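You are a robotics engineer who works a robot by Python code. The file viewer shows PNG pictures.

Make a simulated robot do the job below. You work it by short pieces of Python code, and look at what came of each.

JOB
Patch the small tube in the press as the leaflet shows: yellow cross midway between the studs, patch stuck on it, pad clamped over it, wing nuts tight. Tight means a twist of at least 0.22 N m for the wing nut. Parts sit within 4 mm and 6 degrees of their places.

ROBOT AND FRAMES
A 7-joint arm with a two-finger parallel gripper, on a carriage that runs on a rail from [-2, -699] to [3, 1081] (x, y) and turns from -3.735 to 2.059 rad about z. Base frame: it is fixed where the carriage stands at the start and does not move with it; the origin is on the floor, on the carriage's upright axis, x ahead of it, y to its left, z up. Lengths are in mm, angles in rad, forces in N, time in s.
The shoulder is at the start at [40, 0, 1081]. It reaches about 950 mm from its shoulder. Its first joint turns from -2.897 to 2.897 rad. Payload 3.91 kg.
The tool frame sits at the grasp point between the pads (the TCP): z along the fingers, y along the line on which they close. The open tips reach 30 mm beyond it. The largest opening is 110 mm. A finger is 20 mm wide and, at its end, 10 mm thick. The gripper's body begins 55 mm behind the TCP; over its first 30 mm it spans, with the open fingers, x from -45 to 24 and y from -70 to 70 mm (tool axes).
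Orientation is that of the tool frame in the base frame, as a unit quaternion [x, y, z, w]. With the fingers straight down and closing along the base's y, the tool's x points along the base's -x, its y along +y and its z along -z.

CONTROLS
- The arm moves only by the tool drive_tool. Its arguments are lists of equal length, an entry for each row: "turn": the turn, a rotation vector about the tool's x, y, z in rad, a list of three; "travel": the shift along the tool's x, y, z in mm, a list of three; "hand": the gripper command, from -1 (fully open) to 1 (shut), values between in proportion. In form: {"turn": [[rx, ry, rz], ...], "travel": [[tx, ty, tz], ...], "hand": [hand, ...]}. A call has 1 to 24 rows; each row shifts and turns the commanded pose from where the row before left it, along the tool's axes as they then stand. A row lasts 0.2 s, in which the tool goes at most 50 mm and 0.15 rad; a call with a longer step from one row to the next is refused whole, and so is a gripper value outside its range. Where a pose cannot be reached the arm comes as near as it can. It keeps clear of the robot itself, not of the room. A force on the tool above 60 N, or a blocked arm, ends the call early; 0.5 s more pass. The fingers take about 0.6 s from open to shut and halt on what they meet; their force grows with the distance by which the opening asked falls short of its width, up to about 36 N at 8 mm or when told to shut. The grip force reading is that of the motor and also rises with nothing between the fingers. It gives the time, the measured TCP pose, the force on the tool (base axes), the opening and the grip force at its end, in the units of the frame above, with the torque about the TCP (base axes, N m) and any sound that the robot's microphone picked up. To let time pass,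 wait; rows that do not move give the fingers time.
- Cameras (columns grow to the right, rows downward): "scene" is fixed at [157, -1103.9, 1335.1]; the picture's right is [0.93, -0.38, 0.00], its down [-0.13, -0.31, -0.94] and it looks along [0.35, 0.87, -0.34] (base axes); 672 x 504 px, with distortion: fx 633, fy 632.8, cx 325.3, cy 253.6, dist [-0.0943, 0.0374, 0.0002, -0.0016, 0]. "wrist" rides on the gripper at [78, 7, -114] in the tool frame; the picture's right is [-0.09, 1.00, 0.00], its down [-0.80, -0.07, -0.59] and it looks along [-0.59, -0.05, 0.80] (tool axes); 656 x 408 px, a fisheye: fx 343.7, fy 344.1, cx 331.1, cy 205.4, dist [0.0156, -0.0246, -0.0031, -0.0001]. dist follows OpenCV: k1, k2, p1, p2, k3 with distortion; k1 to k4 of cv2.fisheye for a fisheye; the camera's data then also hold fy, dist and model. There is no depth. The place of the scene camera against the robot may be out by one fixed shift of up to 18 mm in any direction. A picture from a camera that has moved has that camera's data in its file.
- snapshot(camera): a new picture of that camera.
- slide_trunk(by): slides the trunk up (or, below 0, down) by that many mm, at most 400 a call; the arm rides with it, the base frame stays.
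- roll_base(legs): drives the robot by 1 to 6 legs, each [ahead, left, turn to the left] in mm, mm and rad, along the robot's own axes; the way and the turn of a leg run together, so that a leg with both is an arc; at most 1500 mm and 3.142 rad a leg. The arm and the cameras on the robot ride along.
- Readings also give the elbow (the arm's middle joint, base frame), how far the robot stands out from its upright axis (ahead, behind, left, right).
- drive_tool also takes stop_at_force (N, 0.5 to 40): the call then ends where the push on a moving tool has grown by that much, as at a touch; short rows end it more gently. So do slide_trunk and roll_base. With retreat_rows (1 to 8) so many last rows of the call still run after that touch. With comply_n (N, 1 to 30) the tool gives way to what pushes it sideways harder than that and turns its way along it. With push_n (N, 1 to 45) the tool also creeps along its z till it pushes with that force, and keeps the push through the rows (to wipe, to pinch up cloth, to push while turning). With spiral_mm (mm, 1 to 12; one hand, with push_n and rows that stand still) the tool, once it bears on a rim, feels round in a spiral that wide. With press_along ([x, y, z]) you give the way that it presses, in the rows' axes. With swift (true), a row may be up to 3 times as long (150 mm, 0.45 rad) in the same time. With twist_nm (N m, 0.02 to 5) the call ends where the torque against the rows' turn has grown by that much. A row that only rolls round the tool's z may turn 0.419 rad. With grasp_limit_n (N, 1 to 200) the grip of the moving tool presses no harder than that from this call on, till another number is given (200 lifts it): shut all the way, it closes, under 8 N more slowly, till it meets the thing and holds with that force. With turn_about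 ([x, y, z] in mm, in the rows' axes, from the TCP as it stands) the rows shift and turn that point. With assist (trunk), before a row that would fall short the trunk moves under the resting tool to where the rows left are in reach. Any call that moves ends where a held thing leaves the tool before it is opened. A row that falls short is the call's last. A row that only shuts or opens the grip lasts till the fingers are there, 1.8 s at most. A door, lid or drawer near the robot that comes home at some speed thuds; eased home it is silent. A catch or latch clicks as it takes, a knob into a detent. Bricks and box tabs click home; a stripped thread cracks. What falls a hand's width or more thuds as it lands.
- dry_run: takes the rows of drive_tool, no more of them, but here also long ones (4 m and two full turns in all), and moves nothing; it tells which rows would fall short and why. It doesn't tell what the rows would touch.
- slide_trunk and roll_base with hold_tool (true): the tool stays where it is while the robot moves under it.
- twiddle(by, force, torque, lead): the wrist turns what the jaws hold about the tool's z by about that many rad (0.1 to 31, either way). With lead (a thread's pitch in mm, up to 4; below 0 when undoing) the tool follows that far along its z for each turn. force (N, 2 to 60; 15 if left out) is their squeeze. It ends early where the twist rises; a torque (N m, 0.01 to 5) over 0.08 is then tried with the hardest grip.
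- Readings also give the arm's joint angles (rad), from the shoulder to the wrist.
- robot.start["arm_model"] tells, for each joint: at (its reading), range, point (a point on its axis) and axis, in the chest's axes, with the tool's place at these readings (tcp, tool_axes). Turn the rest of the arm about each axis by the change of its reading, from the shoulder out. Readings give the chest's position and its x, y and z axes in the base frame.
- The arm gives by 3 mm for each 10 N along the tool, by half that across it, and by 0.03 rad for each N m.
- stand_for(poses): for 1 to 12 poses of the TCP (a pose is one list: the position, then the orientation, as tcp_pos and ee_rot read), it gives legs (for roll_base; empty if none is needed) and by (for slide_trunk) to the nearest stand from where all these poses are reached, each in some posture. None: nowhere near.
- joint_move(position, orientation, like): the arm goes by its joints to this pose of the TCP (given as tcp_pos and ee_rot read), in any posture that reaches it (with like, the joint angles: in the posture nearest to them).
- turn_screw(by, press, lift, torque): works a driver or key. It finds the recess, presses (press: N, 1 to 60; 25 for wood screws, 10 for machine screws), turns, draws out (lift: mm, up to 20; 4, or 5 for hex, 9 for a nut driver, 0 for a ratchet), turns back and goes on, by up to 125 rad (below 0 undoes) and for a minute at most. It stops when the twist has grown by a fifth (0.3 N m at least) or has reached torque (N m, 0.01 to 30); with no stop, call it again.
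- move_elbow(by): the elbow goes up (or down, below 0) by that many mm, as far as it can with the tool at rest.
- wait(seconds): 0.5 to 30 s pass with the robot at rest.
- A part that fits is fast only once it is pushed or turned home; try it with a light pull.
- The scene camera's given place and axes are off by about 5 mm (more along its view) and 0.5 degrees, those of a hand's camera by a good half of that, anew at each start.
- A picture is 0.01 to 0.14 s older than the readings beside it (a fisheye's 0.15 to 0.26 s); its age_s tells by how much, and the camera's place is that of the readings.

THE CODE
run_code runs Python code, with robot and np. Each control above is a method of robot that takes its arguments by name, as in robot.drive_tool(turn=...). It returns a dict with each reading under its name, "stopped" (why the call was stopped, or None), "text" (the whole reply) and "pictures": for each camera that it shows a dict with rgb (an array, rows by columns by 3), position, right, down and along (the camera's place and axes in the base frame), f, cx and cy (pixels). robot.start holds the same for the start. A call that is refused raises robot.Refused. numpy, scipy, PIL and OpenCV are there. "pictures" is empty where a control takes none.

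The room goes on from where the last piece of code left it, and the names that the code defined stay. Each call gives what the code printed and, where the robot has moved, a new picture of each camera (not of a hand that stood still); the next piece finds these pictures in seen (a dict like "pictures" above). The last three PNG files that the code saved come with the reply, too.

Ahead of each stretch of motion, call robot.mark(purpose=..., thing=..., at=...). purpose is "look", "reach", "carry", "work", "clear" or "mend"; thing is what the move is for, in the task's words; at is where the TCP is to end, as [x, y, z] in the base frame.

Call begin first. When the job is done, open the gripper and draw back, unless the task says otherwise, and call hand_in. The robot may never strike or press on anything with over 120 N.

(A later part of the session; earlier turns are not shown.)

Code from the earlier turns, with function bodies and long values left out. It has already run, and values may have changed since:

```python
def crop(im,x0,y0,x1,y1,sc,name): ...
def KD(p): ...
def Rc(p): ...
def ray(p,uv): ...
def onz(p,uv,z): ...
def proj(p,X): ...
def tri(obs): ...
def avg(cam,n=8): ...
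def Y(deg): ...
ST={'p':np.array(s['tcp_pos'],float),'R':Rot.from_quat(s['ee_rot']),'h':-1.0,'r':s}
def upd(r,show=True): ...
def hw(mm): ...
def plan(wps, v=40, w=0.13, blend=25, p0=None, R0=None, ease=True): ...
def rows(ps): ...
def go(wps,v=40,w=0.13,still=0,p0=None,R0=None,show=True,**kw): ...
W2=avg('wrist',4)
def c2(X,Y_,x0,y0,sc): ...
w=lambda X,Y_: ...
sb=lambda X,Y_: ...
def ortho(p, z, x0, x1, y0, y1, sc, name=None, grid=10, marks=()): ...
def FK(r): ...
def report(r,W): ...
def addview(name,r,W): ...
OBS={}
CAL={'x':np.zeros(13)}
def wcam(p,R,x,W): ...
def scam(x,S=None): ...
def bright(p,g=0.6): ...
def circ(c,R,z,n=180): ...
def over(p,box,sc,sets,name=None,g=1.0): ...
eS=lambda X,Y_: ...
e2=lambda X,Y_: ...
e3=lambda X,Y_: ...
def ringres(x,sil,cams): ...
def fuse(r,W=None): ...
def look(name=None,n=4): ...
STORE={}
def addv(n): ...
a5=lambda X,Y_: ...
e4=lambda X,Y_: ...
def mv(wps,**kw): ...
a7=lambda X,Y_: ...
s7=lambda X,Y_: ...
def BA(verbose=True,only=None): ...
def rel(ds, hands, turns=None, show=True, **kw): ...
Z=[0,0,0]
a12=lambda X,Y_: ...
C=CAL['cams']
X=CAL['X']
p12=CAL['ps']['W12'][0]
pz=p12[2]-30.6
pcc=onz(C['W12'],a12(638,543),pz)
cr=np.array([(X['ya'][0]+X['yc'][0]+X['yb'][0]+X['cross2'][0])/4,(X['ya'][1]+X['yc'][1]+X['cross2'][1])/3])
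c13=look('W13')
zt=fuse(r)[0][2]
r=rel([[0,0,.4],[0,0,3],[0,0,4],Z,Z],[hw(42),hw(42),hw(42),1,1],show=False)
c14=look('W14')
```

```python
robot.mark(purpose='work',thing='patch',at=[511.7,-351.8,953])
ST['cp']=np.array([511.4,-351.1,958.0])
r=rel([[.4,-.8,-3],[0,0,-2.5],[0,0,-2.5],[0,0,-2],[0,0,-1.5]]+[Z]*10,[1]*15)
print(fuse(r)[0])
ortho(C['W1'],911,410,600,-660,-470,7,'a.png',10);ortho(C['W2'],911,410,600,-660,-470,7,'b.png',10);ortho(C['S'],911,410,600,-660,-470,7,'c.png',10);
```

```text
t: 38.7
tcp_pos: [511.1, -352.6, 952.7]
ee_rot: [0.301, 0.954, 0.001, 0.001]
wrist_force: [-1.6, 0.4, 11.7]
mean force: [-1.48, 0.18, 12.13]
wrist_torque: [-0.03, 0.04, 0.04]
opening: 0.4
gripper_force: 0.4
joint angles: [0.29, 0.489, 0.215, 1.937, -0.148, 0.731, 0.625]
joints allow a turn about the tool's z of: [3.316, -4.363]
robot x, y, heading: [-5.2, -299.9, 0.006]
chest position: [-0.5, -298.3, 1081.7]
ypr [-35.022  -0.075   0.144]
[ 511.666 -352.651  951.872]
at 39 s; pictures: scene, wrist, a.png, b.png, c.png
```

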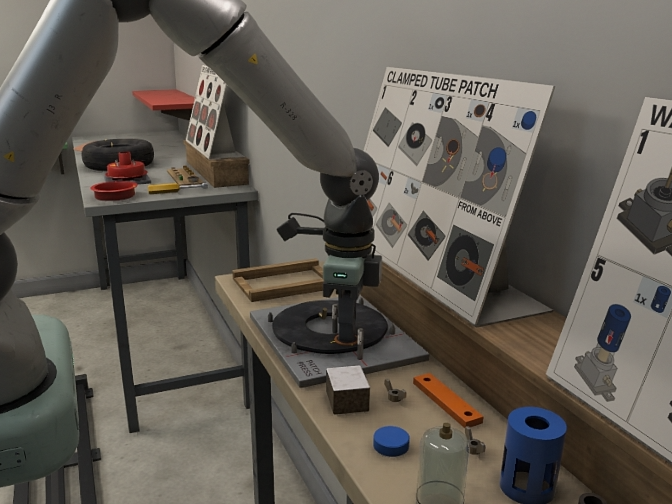

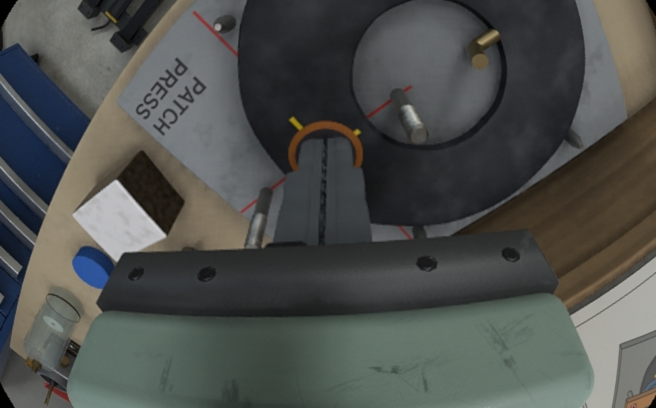

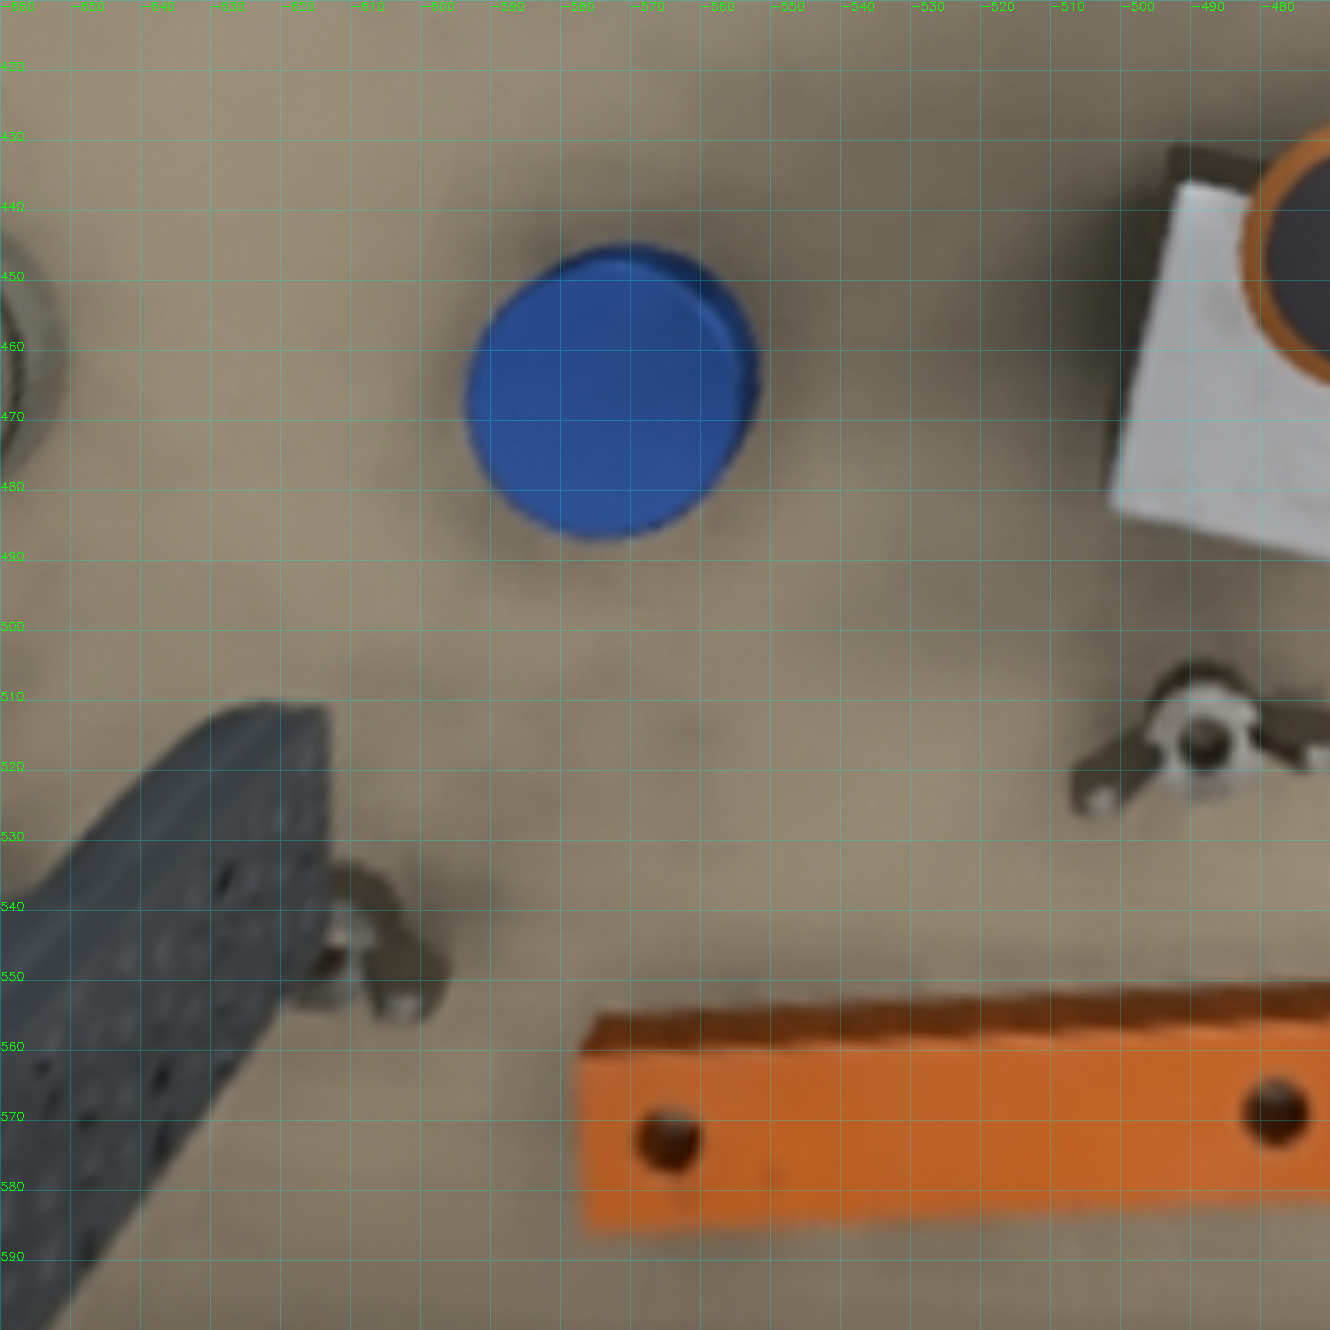

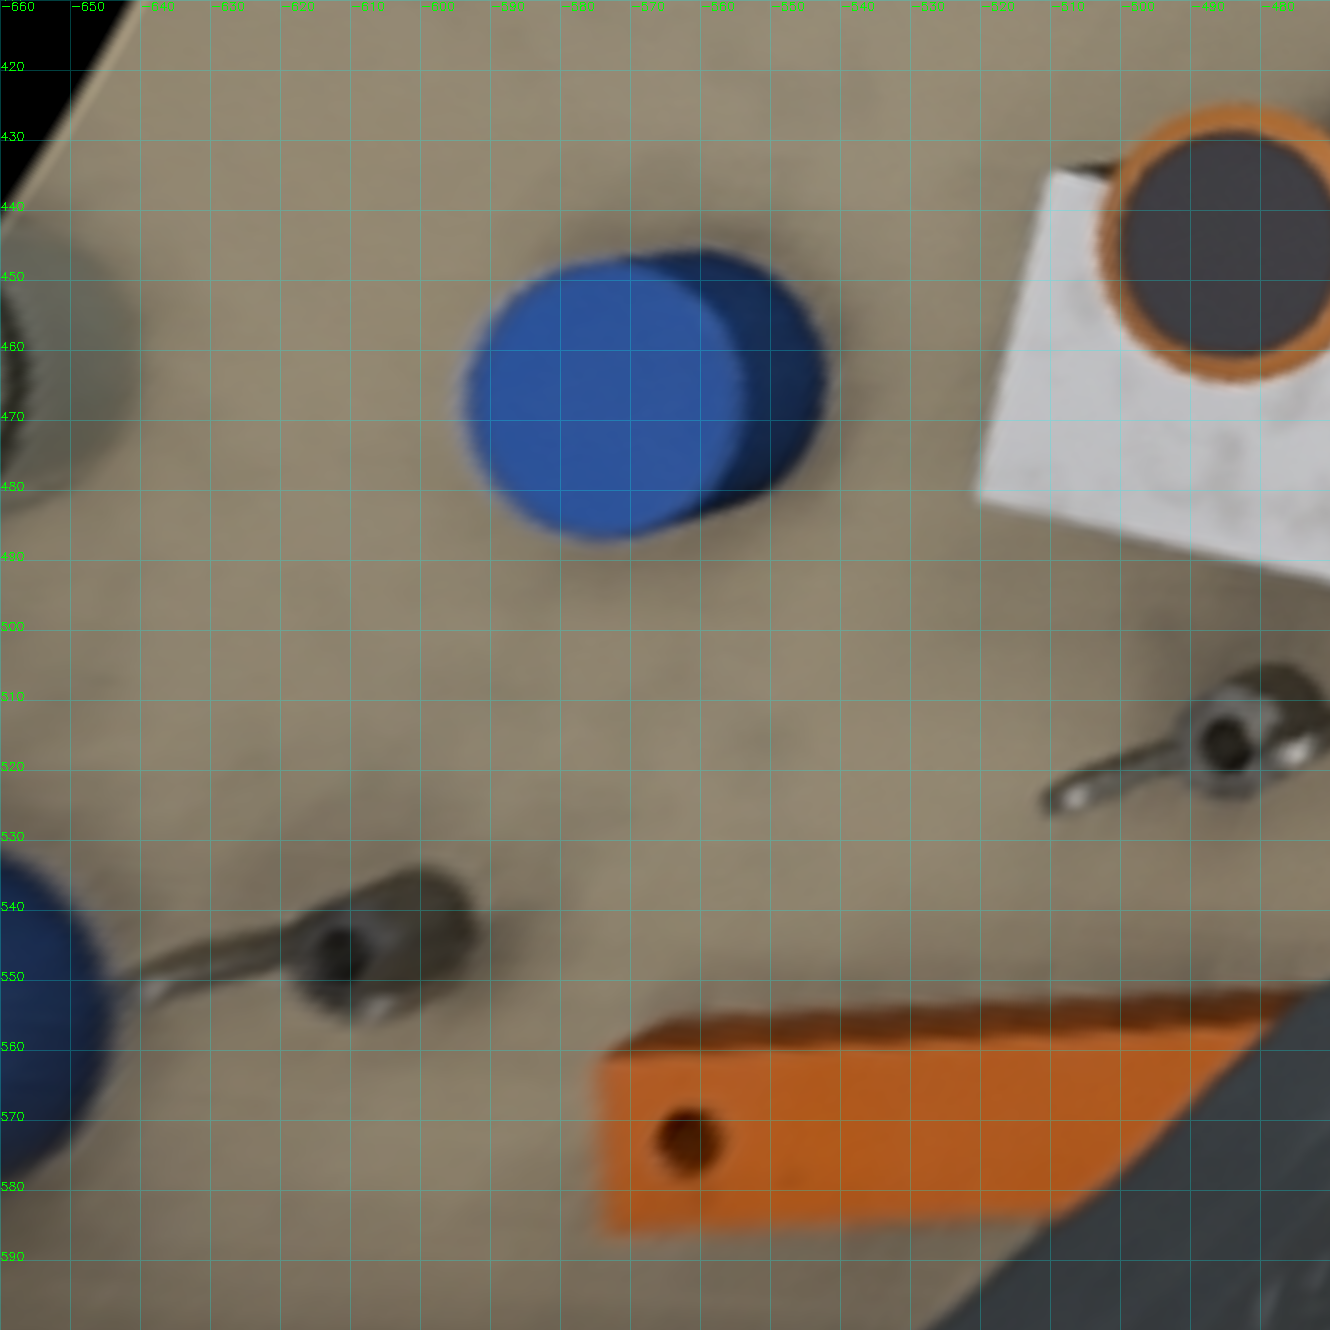

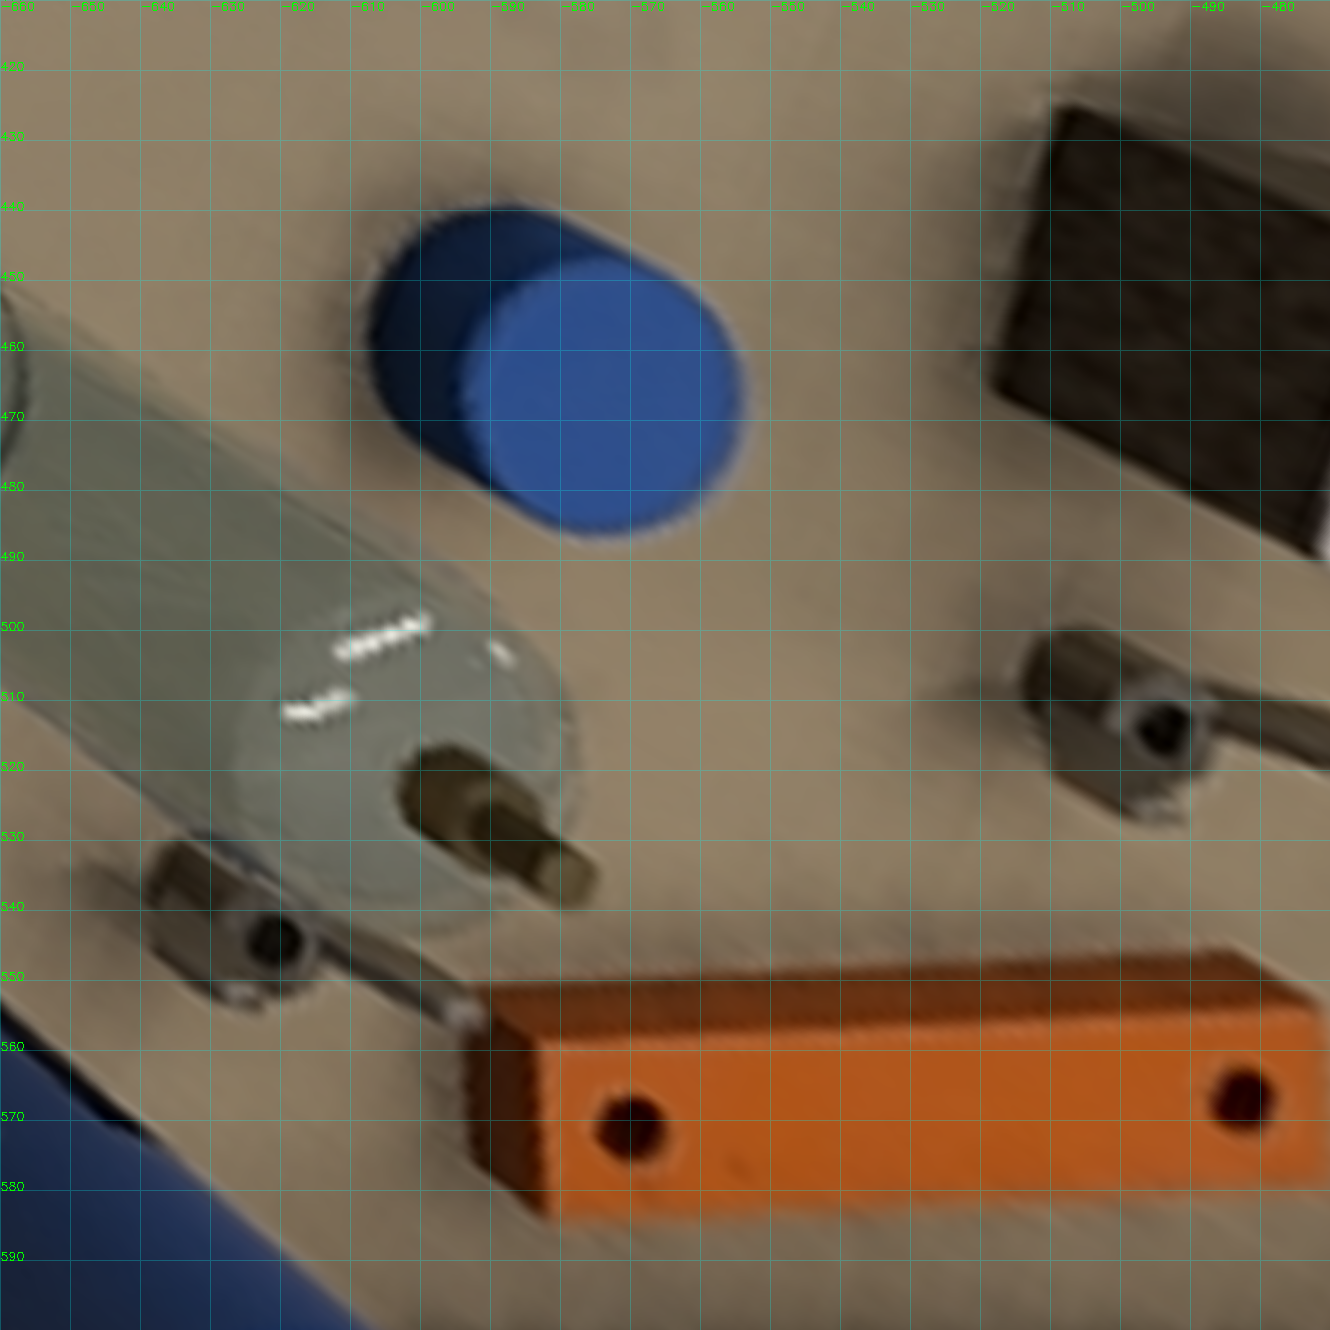

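```python
robot.mark(purpose='work',thing='patch',at=[511.7,-352,952])
r=rel([[0,0,-2],[0,0,-2]]+[Z]*7,[1]*9,show=False);print(r.get('mean force'),r['tcp_pos'])
robot.mark(purpose='reach',thing='pad',at=[467,-573.7,955])
r=mv([([511.8,-352,985],None,None,20),([500,-375,998],None,hw(15),30),([470,-545,990],Y(-30),hw(56)),([467,-573.7,975],None,None,25),([467,-573.7,955],None,None,15)],grasp_limit_n=200)
c15=look('W15')
crop(c15['rgb'],130,30,560,260,4,'a.png');ortho(c15,911,430,510,-610,-530,10,'b.png',5,[(ST['p'][0],ST['p'][1],20)]);
```

```text
[-3.03, 0.21, 21.49] [511.1, -352.6, 952.6]
t: 43.5
tcp_pos: [465.8, -573.3, 956.8]
ee_rot: [0.26, 0.966, 0.0, 0.001]
wrist_force: [0.4, 0.5, 0.6]
wrist_torque: [-0.04, 0.02, 0.01]
opening: 55.6
gripper_force: 0.1
joint angles: [0.703, 0.541, 0.166, 1.82, -0.12, 0.789, 0.052]
joints allow a turn about the tool's z of: [3.84, -3.84]
robot x, y, heading: [-5.2, -299.9, 0.006]
chest position: [-1.1, -297.9, 1082.1]
ypr [-30.128  -0.111   0.03 ]
rows 12 err [-1.2  0.4  1.8] [-0.03  -0.111 -0.128] stopped None
tcp [ 465.8 -573.3  956.8] from cam [ 467.617 -572.524  956.947] FK [ 465.67  -573.667  957.016] chest [-1.1, -297.9, 1082.1] [-30.238  -0.079   0.011]
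fused [ 466.332 -573.119  956.592] [-30.182  -0.116  -0.028]
at 43 s; pictures: scene, wrist, a.png, b.png
```

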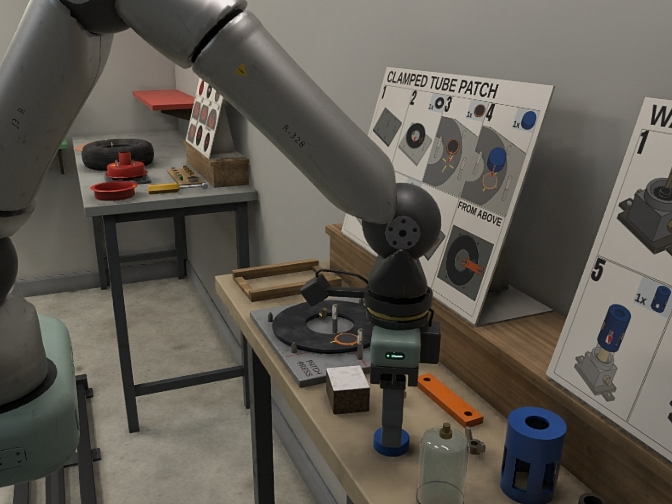

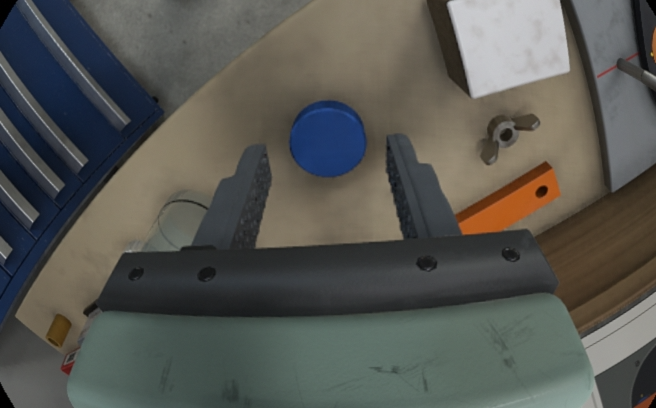

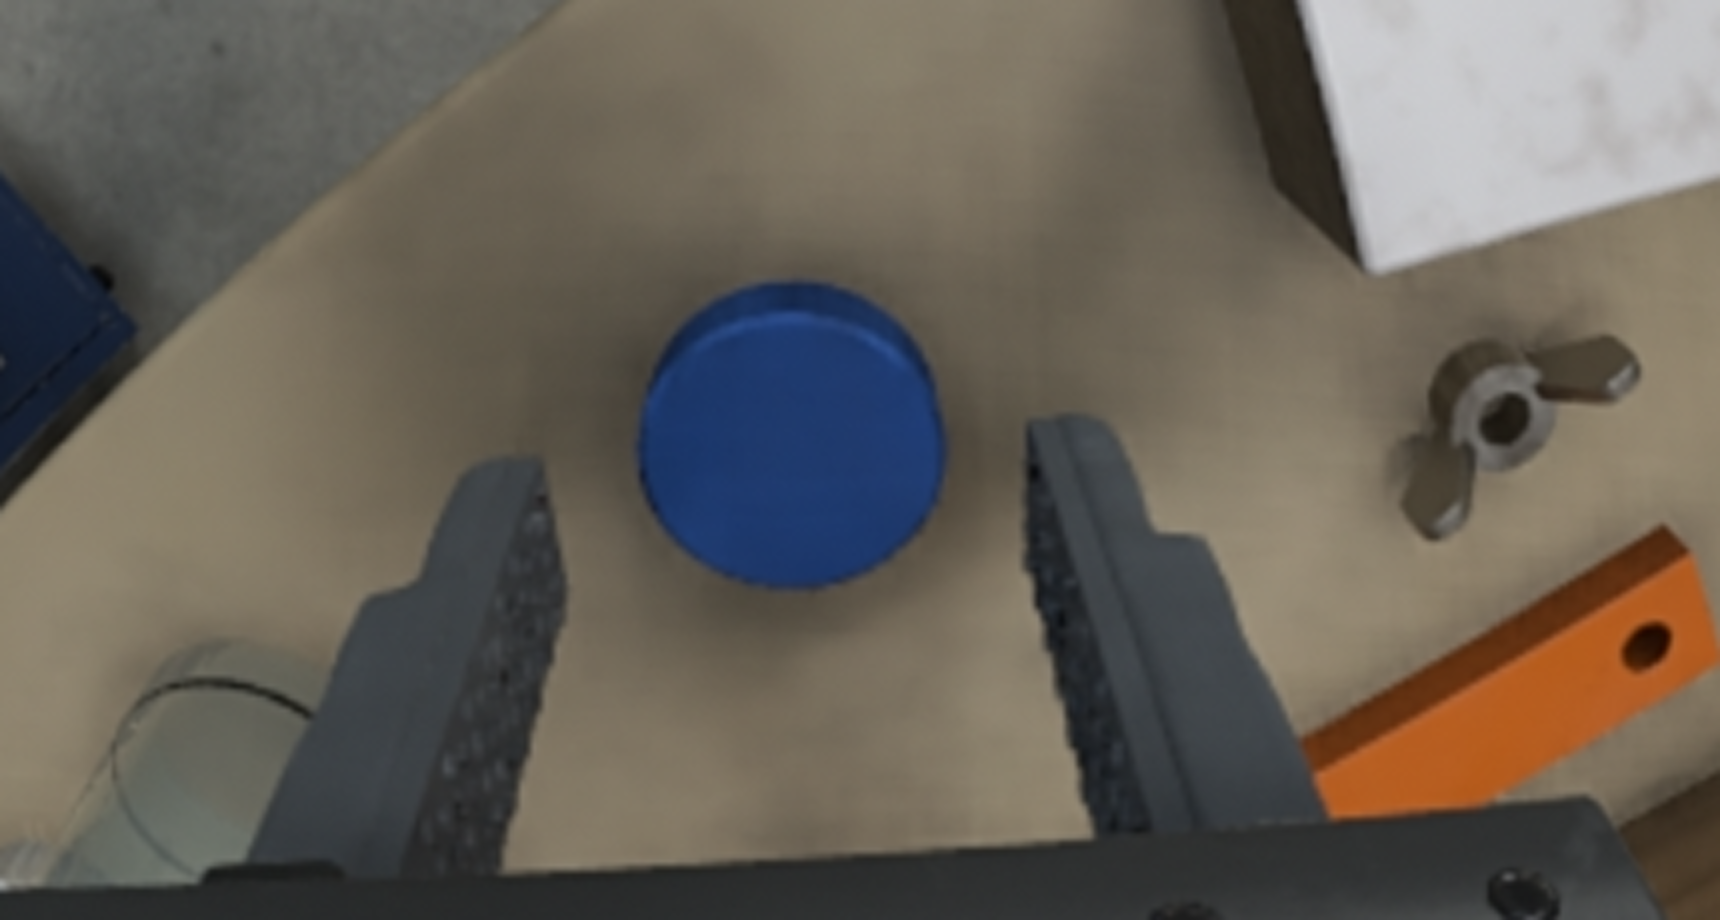

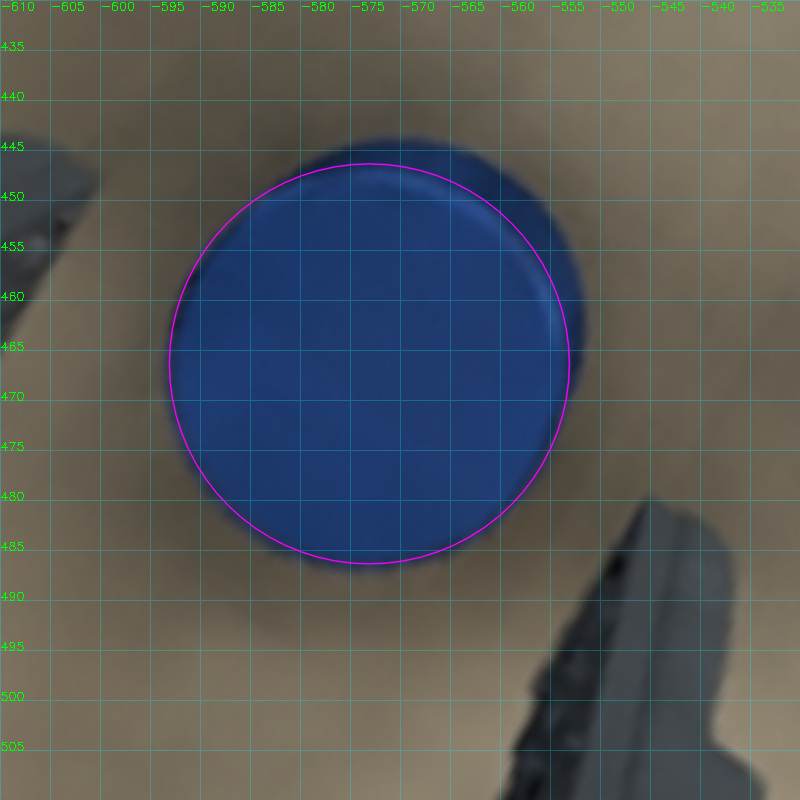

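```python
ST['cp']=ST['p'].copy()
robot.mark(purpose='reach',thing='pad',at=[467,-573.5,933])
r=mv([([467,-573.5,933],None,hw(48),9)],show=False)
r=rel([Z,Z],[1,1],grasp_limit_n=20,show=False);print(r['opening'],r['gripper_force'],r['wrist_force'],fuse(r)[0])
c16=look('W16')
if 37<r['opening']<42:
    robot.mark(purpose='carry',thing='pad',at=[512,-352.2,964])
    r=mv([([467,-572,965],None,None,20),([474,-540,995],None,None,30),([509,-365,1002],Y(-35)),([512,-352.2,988],None,None,18),([512,-352.2,964],None,None,14)])
c17=look('W17')
crop(bright(c17,.7)['rgb'],200,50,480,260,5,'a.png');crop(bright(STORE['W17']['S'],.7)['rgb'],305,290,395,370,12,'b.png')
```

```text
rows 4 err [ 0.  -0.2 -1.1] [-0.03  -0.111 -0.128] stopped None
38.3 17.0 [0.1, -0.7, -0.2] [ 466.663 -573.881  931.472]
tcp [ 467.4 -574.3  932.2] from cam [ 466.858 -573.243  930.802] FK [ 465.827 -574.364  932.454] chest [-1.1, -298.0, 1082.1] [-30.371  -0.127   0.004]
fused [ 466.663 -573.881  931.472] [-30.204  -0.113  -0.069]
t: 48.5
tcp_pos: [513.0, -353.0, 962.9]
ee_rot: [0.301, 0.954, 0.003, 0.004]
wrist_force: [-0.4, 1.1, -0.1]
wrist_torque: [0.02, 0.0, 0.01]
opening: 38.3
gripper_force: 17.7
joint angles: [0.295, 0.466, 0.218, 1.934, -0.14, 0.747, 0.618]
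joints allow a turn about the tool's z of: [3.316, -4.363]
robot x, y, heading: [-5.2, -299.8, 0.006]
chest position: [-1.1, -297.9, 1082.6]
ypr [-35.024  -0.334   0.466]
rows 12 err [ 1.  -0.8 -1.1] [ 0.19  -0.54  -0.022] stopped None
tcp [ 513.  -353.   962.9] from cam [ 512.556 -352.666  963.   ] FK [ 512.331 -353.218  964.324] chest [-1.1, -297.9, 1082.6] [-35.267  -0.383   0.379]
fused [ 512.578 -352.958  963.091] [-35.118  -0.36    0.366]
at 48 s; pictures: scene, wrist, a.png, b.png
```

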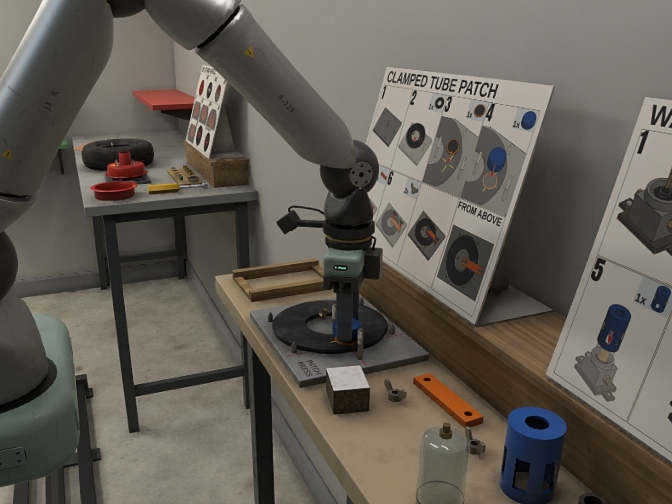

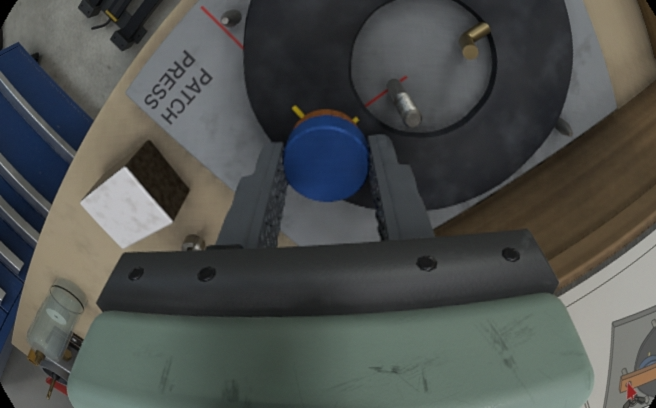

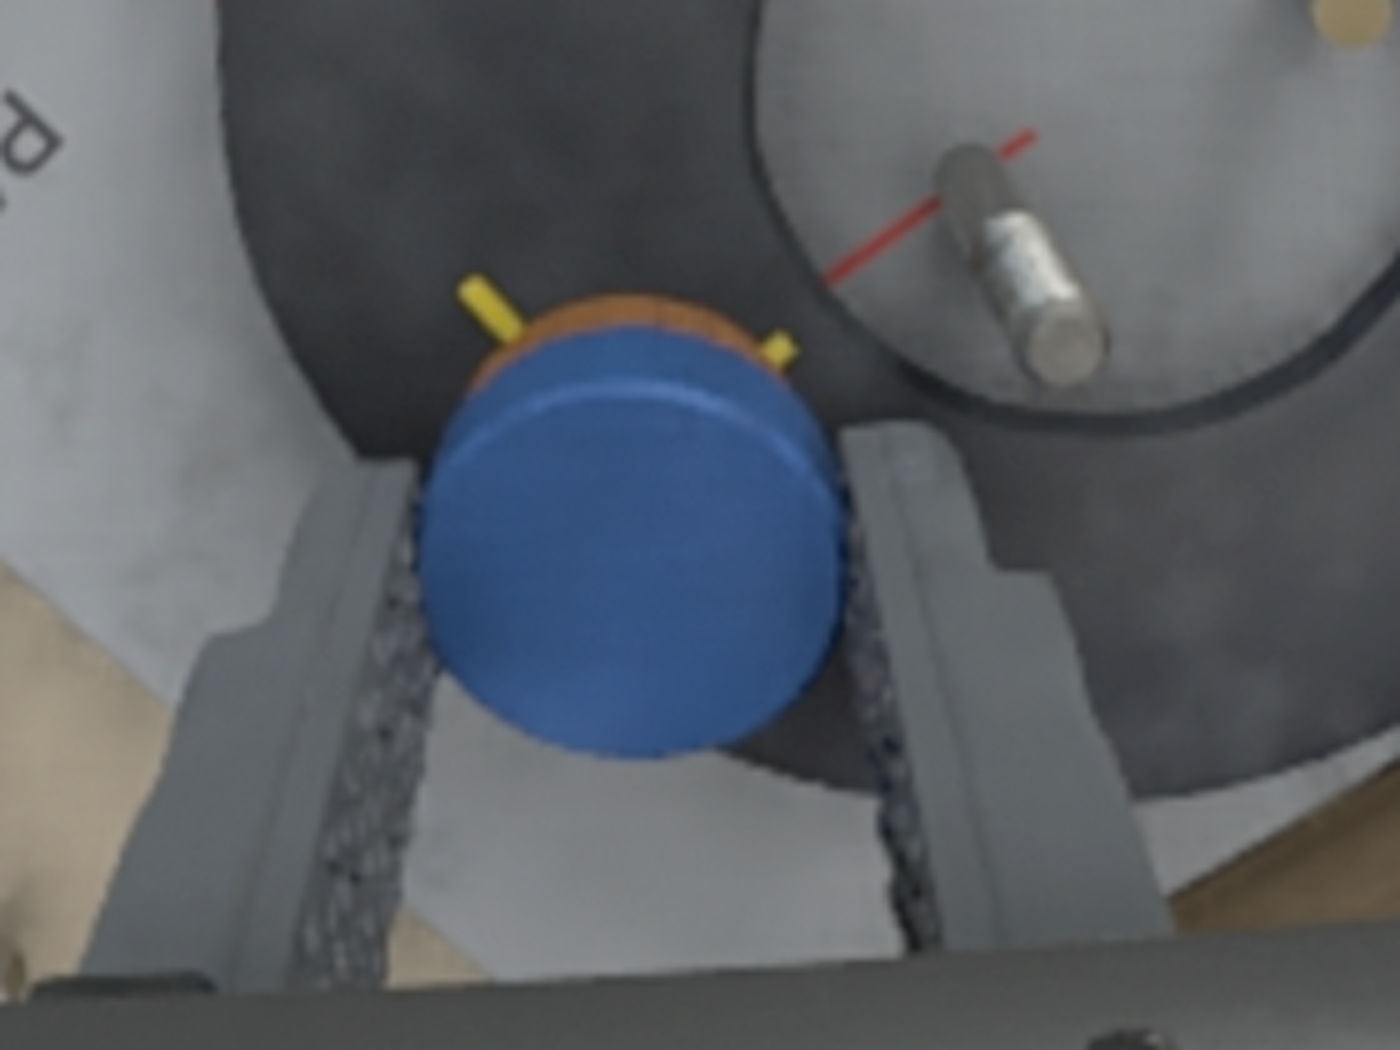

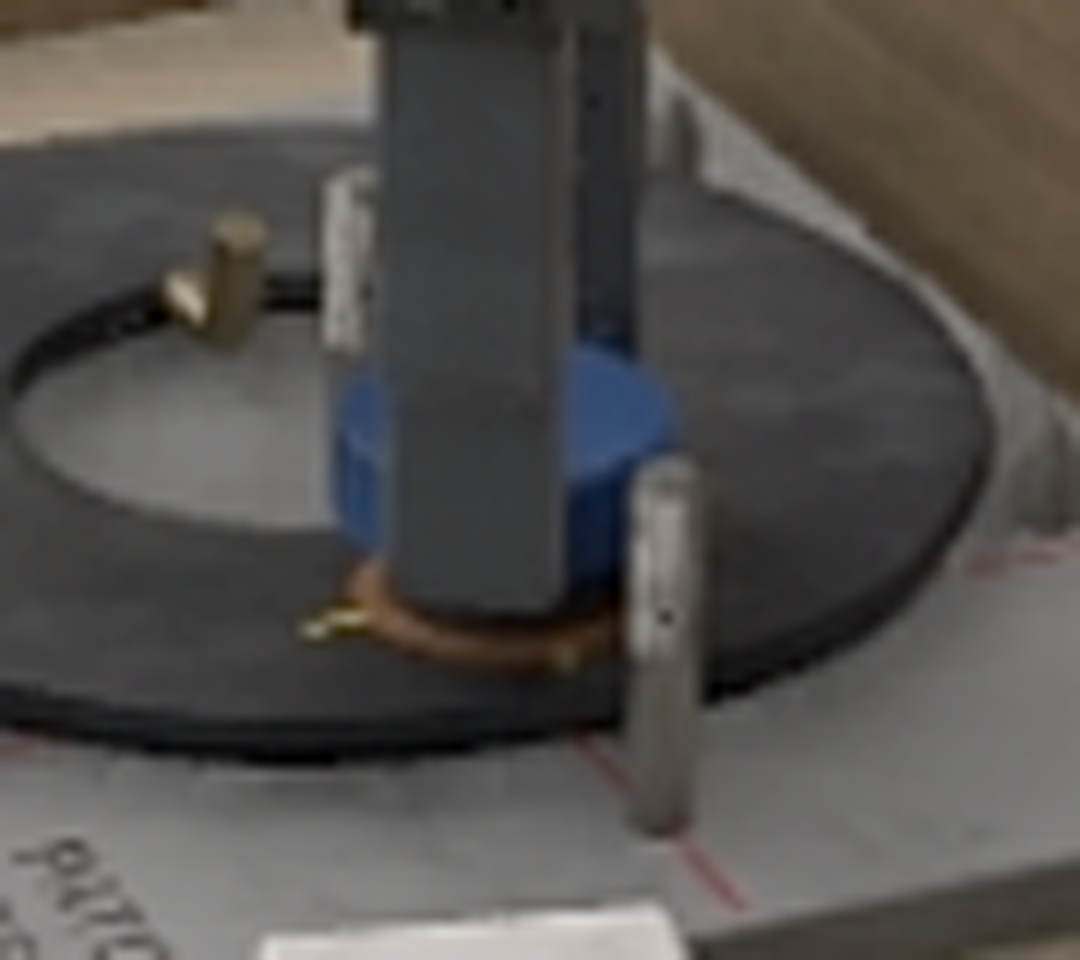

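```python
addv('W14');addv('W17');addv('W15');a15=lambda X,Y_:c2(X,Y_,130,30,4)
OBS['redend']['W17']=a12(1036,133);OBS['stud1top']['W17']=a12(1064,350);OBS['redend3']['W17']=(202,6.5);OBS['peg1']['W17']=(225.3,21)
OBS['redend']['W14']=a12(1039,174);OBS['stud1top']['W14']=a12(1066,408);OBS['stud2top']['W14']=a12(270,950)
OBS['za']={'W14':a12(457,326),'W17':a12(467,281)};OBS['zb']={'W14':a12(789,386),'W17':a12(793,341)}
OBS['nut1']['W15']=a15(1504,418);OBS['barA']={'W1':w(819,581),'W15':a15(1646,646),'S':sb(1060,697)};OBS['barB']={'W1':w(536,611),'W2':(101,211.3),'S':sb(1266,868)}
OBS['blk3']={'W15':a15(1373,276),'W9':a7(323,619),'W1':w(720,315),'S':sb(774,739)}
BA(only=['W17','W14','W15','redx','barB'])
C=CAL['cams'];X=CAL['X'];p17=CAL['ps']['W17'][0]
pz=p17[2]-20.4
ortho(bright(C['W17'],.7),pz,480,545,-385,-320,14,'a.png',5,[(512.3,-352.2,20)]);ortho(bright(C['W17'],.7),919.3,480,545,-385,-320,14,'b.png',5,[(512.3,-352.2,18)]);
```

```text
cost 92.88654256795894 196 cal [ 0.543  1.688 -0.793] [-0.214  0.091 -0.32 ] [15.533 13.042 -0.14 ] [0.196 0.438 0.095] [0.123 0.917 0.855] sd [0.375 0.28  1.473] [0.108 0.085 0.072] [0.135 1.503 0.171]
W1 [ 469.47  -508.884 1050.121] [-1.243  0.176 -0.074]
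W2 [ 490.085 -321.608 1029.012] [-0.253 -0.832  0.302]
W3 [ 519.275 -190.286  990.654] [-1.229 -0.736  0.016]
W4 [ 521.104 -187.939  944.4  ] [-0.055  0.08  -0.241]
W7 [ 452.823 -288.498  964.095] [-0.142  0.039  0.433]
W8 [ 451.511 -290.916  942.18 ] [ 0.327  0.281 -0.367]
W9 [ 443.23  -466.296  978.683] [0.617 0.263 0.226]
W12 [ 511.551 -351.181  959.459] [ 0.488 -0.053 -0.214]
W14 [ 511.392 -350.517  958.06 ] [ 0.62   0.601 -0.116]
W17 [ 512.651 -352.75   963.414] [0.073 0.209 0.324]
W15 [ 466.257 -573.582  956.359] [-0.075 -0.464 -0.233]
redx [ 512.4 -352.1  909.8] [0.3 0.4 1.5] {'W1': [-0.3, -0.7], 'W2': [0.4, 0.4], 'S': [-0.2, 0.1], 'W3': [-0.8, 0.1], 'W4': [0.4, -0.0]}
stud1top [ 512.5 -308.2  954.3] [0.3 0.3 1.5] {'W1': [-0.0, 0.4], 'W2': [-0.3, -0.1], 'S': [0.4, 0.3], 'W3': [0.0, 0.0], 'W4': [-0.3, -0.2], 'W7': [0.4, 0.1], 'W9': [-0.1, 1.4], 'W12': [-0.3, -0.5], 'W17': [0.4, -0.1], 'W14': [0.0, -0.3]}
stud2top [ 511.8 -395.3  954.7] [0.4 0.3 1.5] {'W1': [-0.0, 0.1], 'W2': [-0.5, -0.8], 'S': [-0.4, -0.0], 'W14': [0.6, 0.2]}
nut1 [ 517.9 -487.4  907. ] [0.5 0.4 1.6] {'W1': [0.2, -0.7], 'W2': [0.3, 0.2], 'S': [0.4, -0.3], 'W9': [-0.4, 0.1], 'W15': [0.0, -0.0]}
peg1 [ 434.4 -344.5  924.6] [0.3 0.3 1.5] {'W1': [0.4, 0.2], 'W2': [0.1, 0.1], 'S': [-0.4, 0.3], 'W4': [-0.2, -0.1], 'W9': [-0.3, 0.0], 'W12': [0.4, 0.4], 'W17': [-0.3, -0.2]}
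redend [ 512.4 -300.   909.9] [0.3 0.3 1.5] {'W2': [0.4, -0.3], 'W3': [-0.1, -0.3], 'W4': [0.3, 0.1], 'W7': [-0.2, 0.0], 'W8': [0.1, 0.0], 'W9': [-0.2, 0.1], 'W12': [0.2, -0.1], 'W17': [-0.1, 0.2], 'W14': [-0.2, 0.2]}
redend3 [ 419.  -351.7  909.8] [0.3 0.3 1.5] {'W4': [0.2, 0.2], 'W2': [0.5, -0.1], 'W1': [-0.4, -0.9], 'W7': [0.2, 0.2], 'W9': [0.2, -0.0], 'W12': [-0.1, -0.1], 'W17': [0.1, 0.1]}
za [ 486.4 -351.7  919. ] [ 3.3  5.1 15.4] {'W14': [-0.1, -0.0], 'W17': [0.1, 0.0]}
zb [ 513.8 -332.6  913.5] [ 6.5  3.5 17.1] {'W14': [0.0, 0.0], 'W17': [-0.0, -0.0]}
barA [ 570.3 -477.5  908.3] [0.8 0.5 1.7] {'W1': [-0.0, 0.2], 'W15': [-0.1, -0.2], 'S': [0.0, -0.2]}
barB [ 575.2 -564.9  907.6] [0.7 0.6 1.7] {'W1': [0.4, 0.3], 'W2': [-0.4, -0.4], 'S': [0.2, 0.1]}
blk3 [ 475.  -501.3  932.4] [0.5 0.3 1.6] {'W15': [-0.1, 0.2], 'W9': [0.1, -0.3], 'W1': [0.1, -0.0], 'S': [0.2, -0.6]}
[[-0.1 -0.6  0.4  0.1 -0.1  0.1  0.5 -0.1 -0.1  0.3 -1. ]
 [ 0.2 -0.1  0.4  0.8  0.   0.1  0.5 -0.6 -0.4 -0.2 -0.3]]
[[ 0.2  1.   0.5  0.8  0.4]
 [ 0.1  0.3  0.1 -0.3 -0.3]]
at 48 s; pictures: a.png, b.png
```

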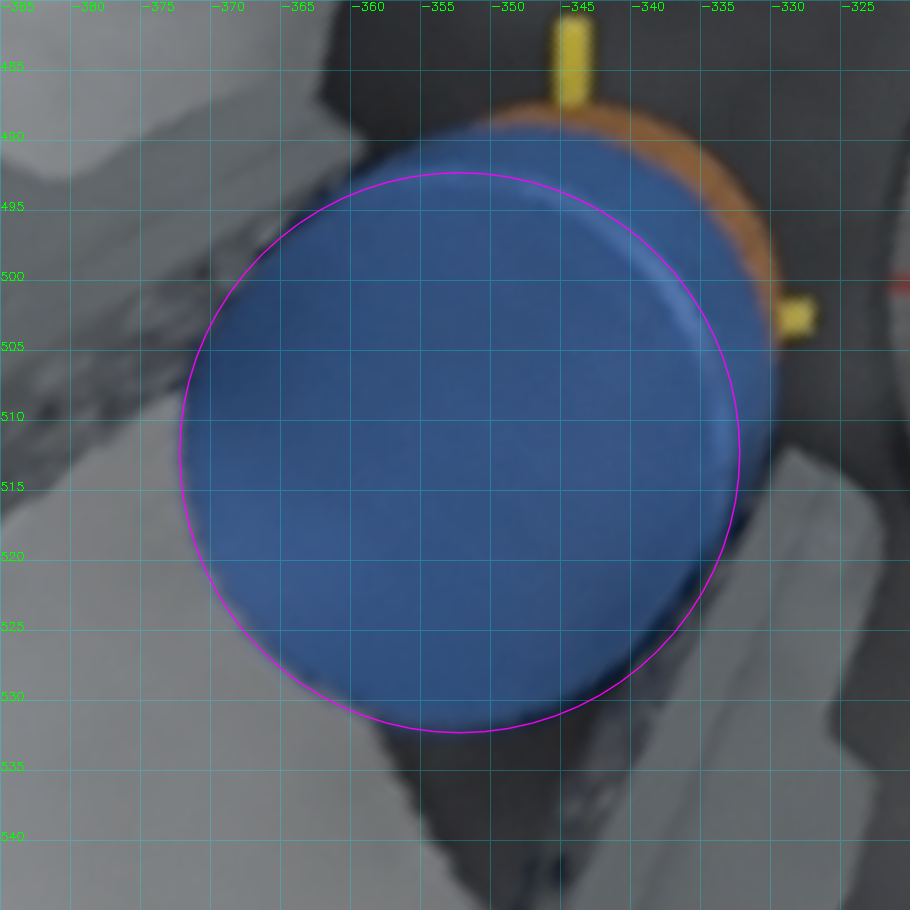

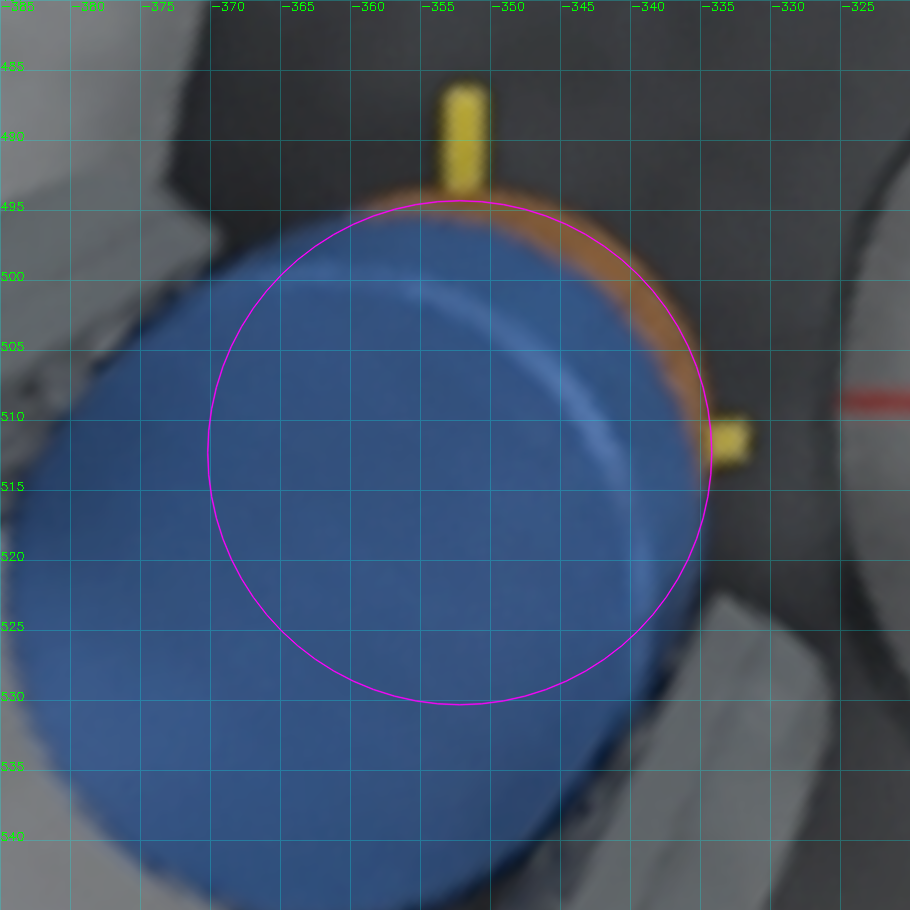

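```python
ST['cp']=p17.copy()
robot.mark(purpose='carry',thing='pad',at=[512.3,-352.2,953.5])
r=mv([([512.3,-352.2,957],None,None,4),([512.3,-352.2,950],None,None,2)],stop_at_force=4)
c18=look('W18')
ortho(bright(c18,.7),ST['p'][2]-20.4,480,545,-385,-320,12,'a.png',5);
crop(bright(W2,.7)['rgb'],500,190,656,408,6,'b.png')
over(C['S'],(310,200,672,504),4,[[[615,y,z] for y in range(-700,-20,10)] for z in (899,960,980,1000)],'c.png',.7);
```

```text
t: 50.2
tcp_pos: [511.8, -352.8, 953.2]
ee_rot: [0.302, 0.953, 0.002, 0.003]
wrist_force: [0.0, -0.3, 0.8]
wrist_torque: [0.0, -0.01, 0.04]
opening: 38.3
gripper_force: 17.2
joint angles: [0.291, 0.48, 0.213, 1.943, -0.145, 0.726, 0.621]
joints allow a turn about the tool's z of: [3.316, -4.363]
robot x, y, heading: [-5.2, -299.9, 0.006]
chest position: [-1.0, -298.0, 1082.6]
stopped in row 6: the force on the tool changed by as much as was asked; the commanded pose now lies on the row's line, as far along as the tool got
ypr [-35.167  -0.259   0.322]
rows 7 err [-0.5 -0.6  3.2] [ 0.115 -0.397 -0.166] stopped stopped in row 6: the force on the tool changed by as much as was asked; the commanded pose now lies on the row's line, as far along as the tool got
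tcp [ 511.8 -352.8  953.2] from cam [ 512.146 -351.165  954.814] FK [ 511.03  -353.332  955.17 ] chest [-1.0, -298.0, 1082.6] [-35.205  -0.308   0.29 ]
fused [ 511.699 -352.339  954.086] [-35.143  -0.313   0.333]
at 50 s; pictures: scene, wrist, a.png, b.png, c.png
```

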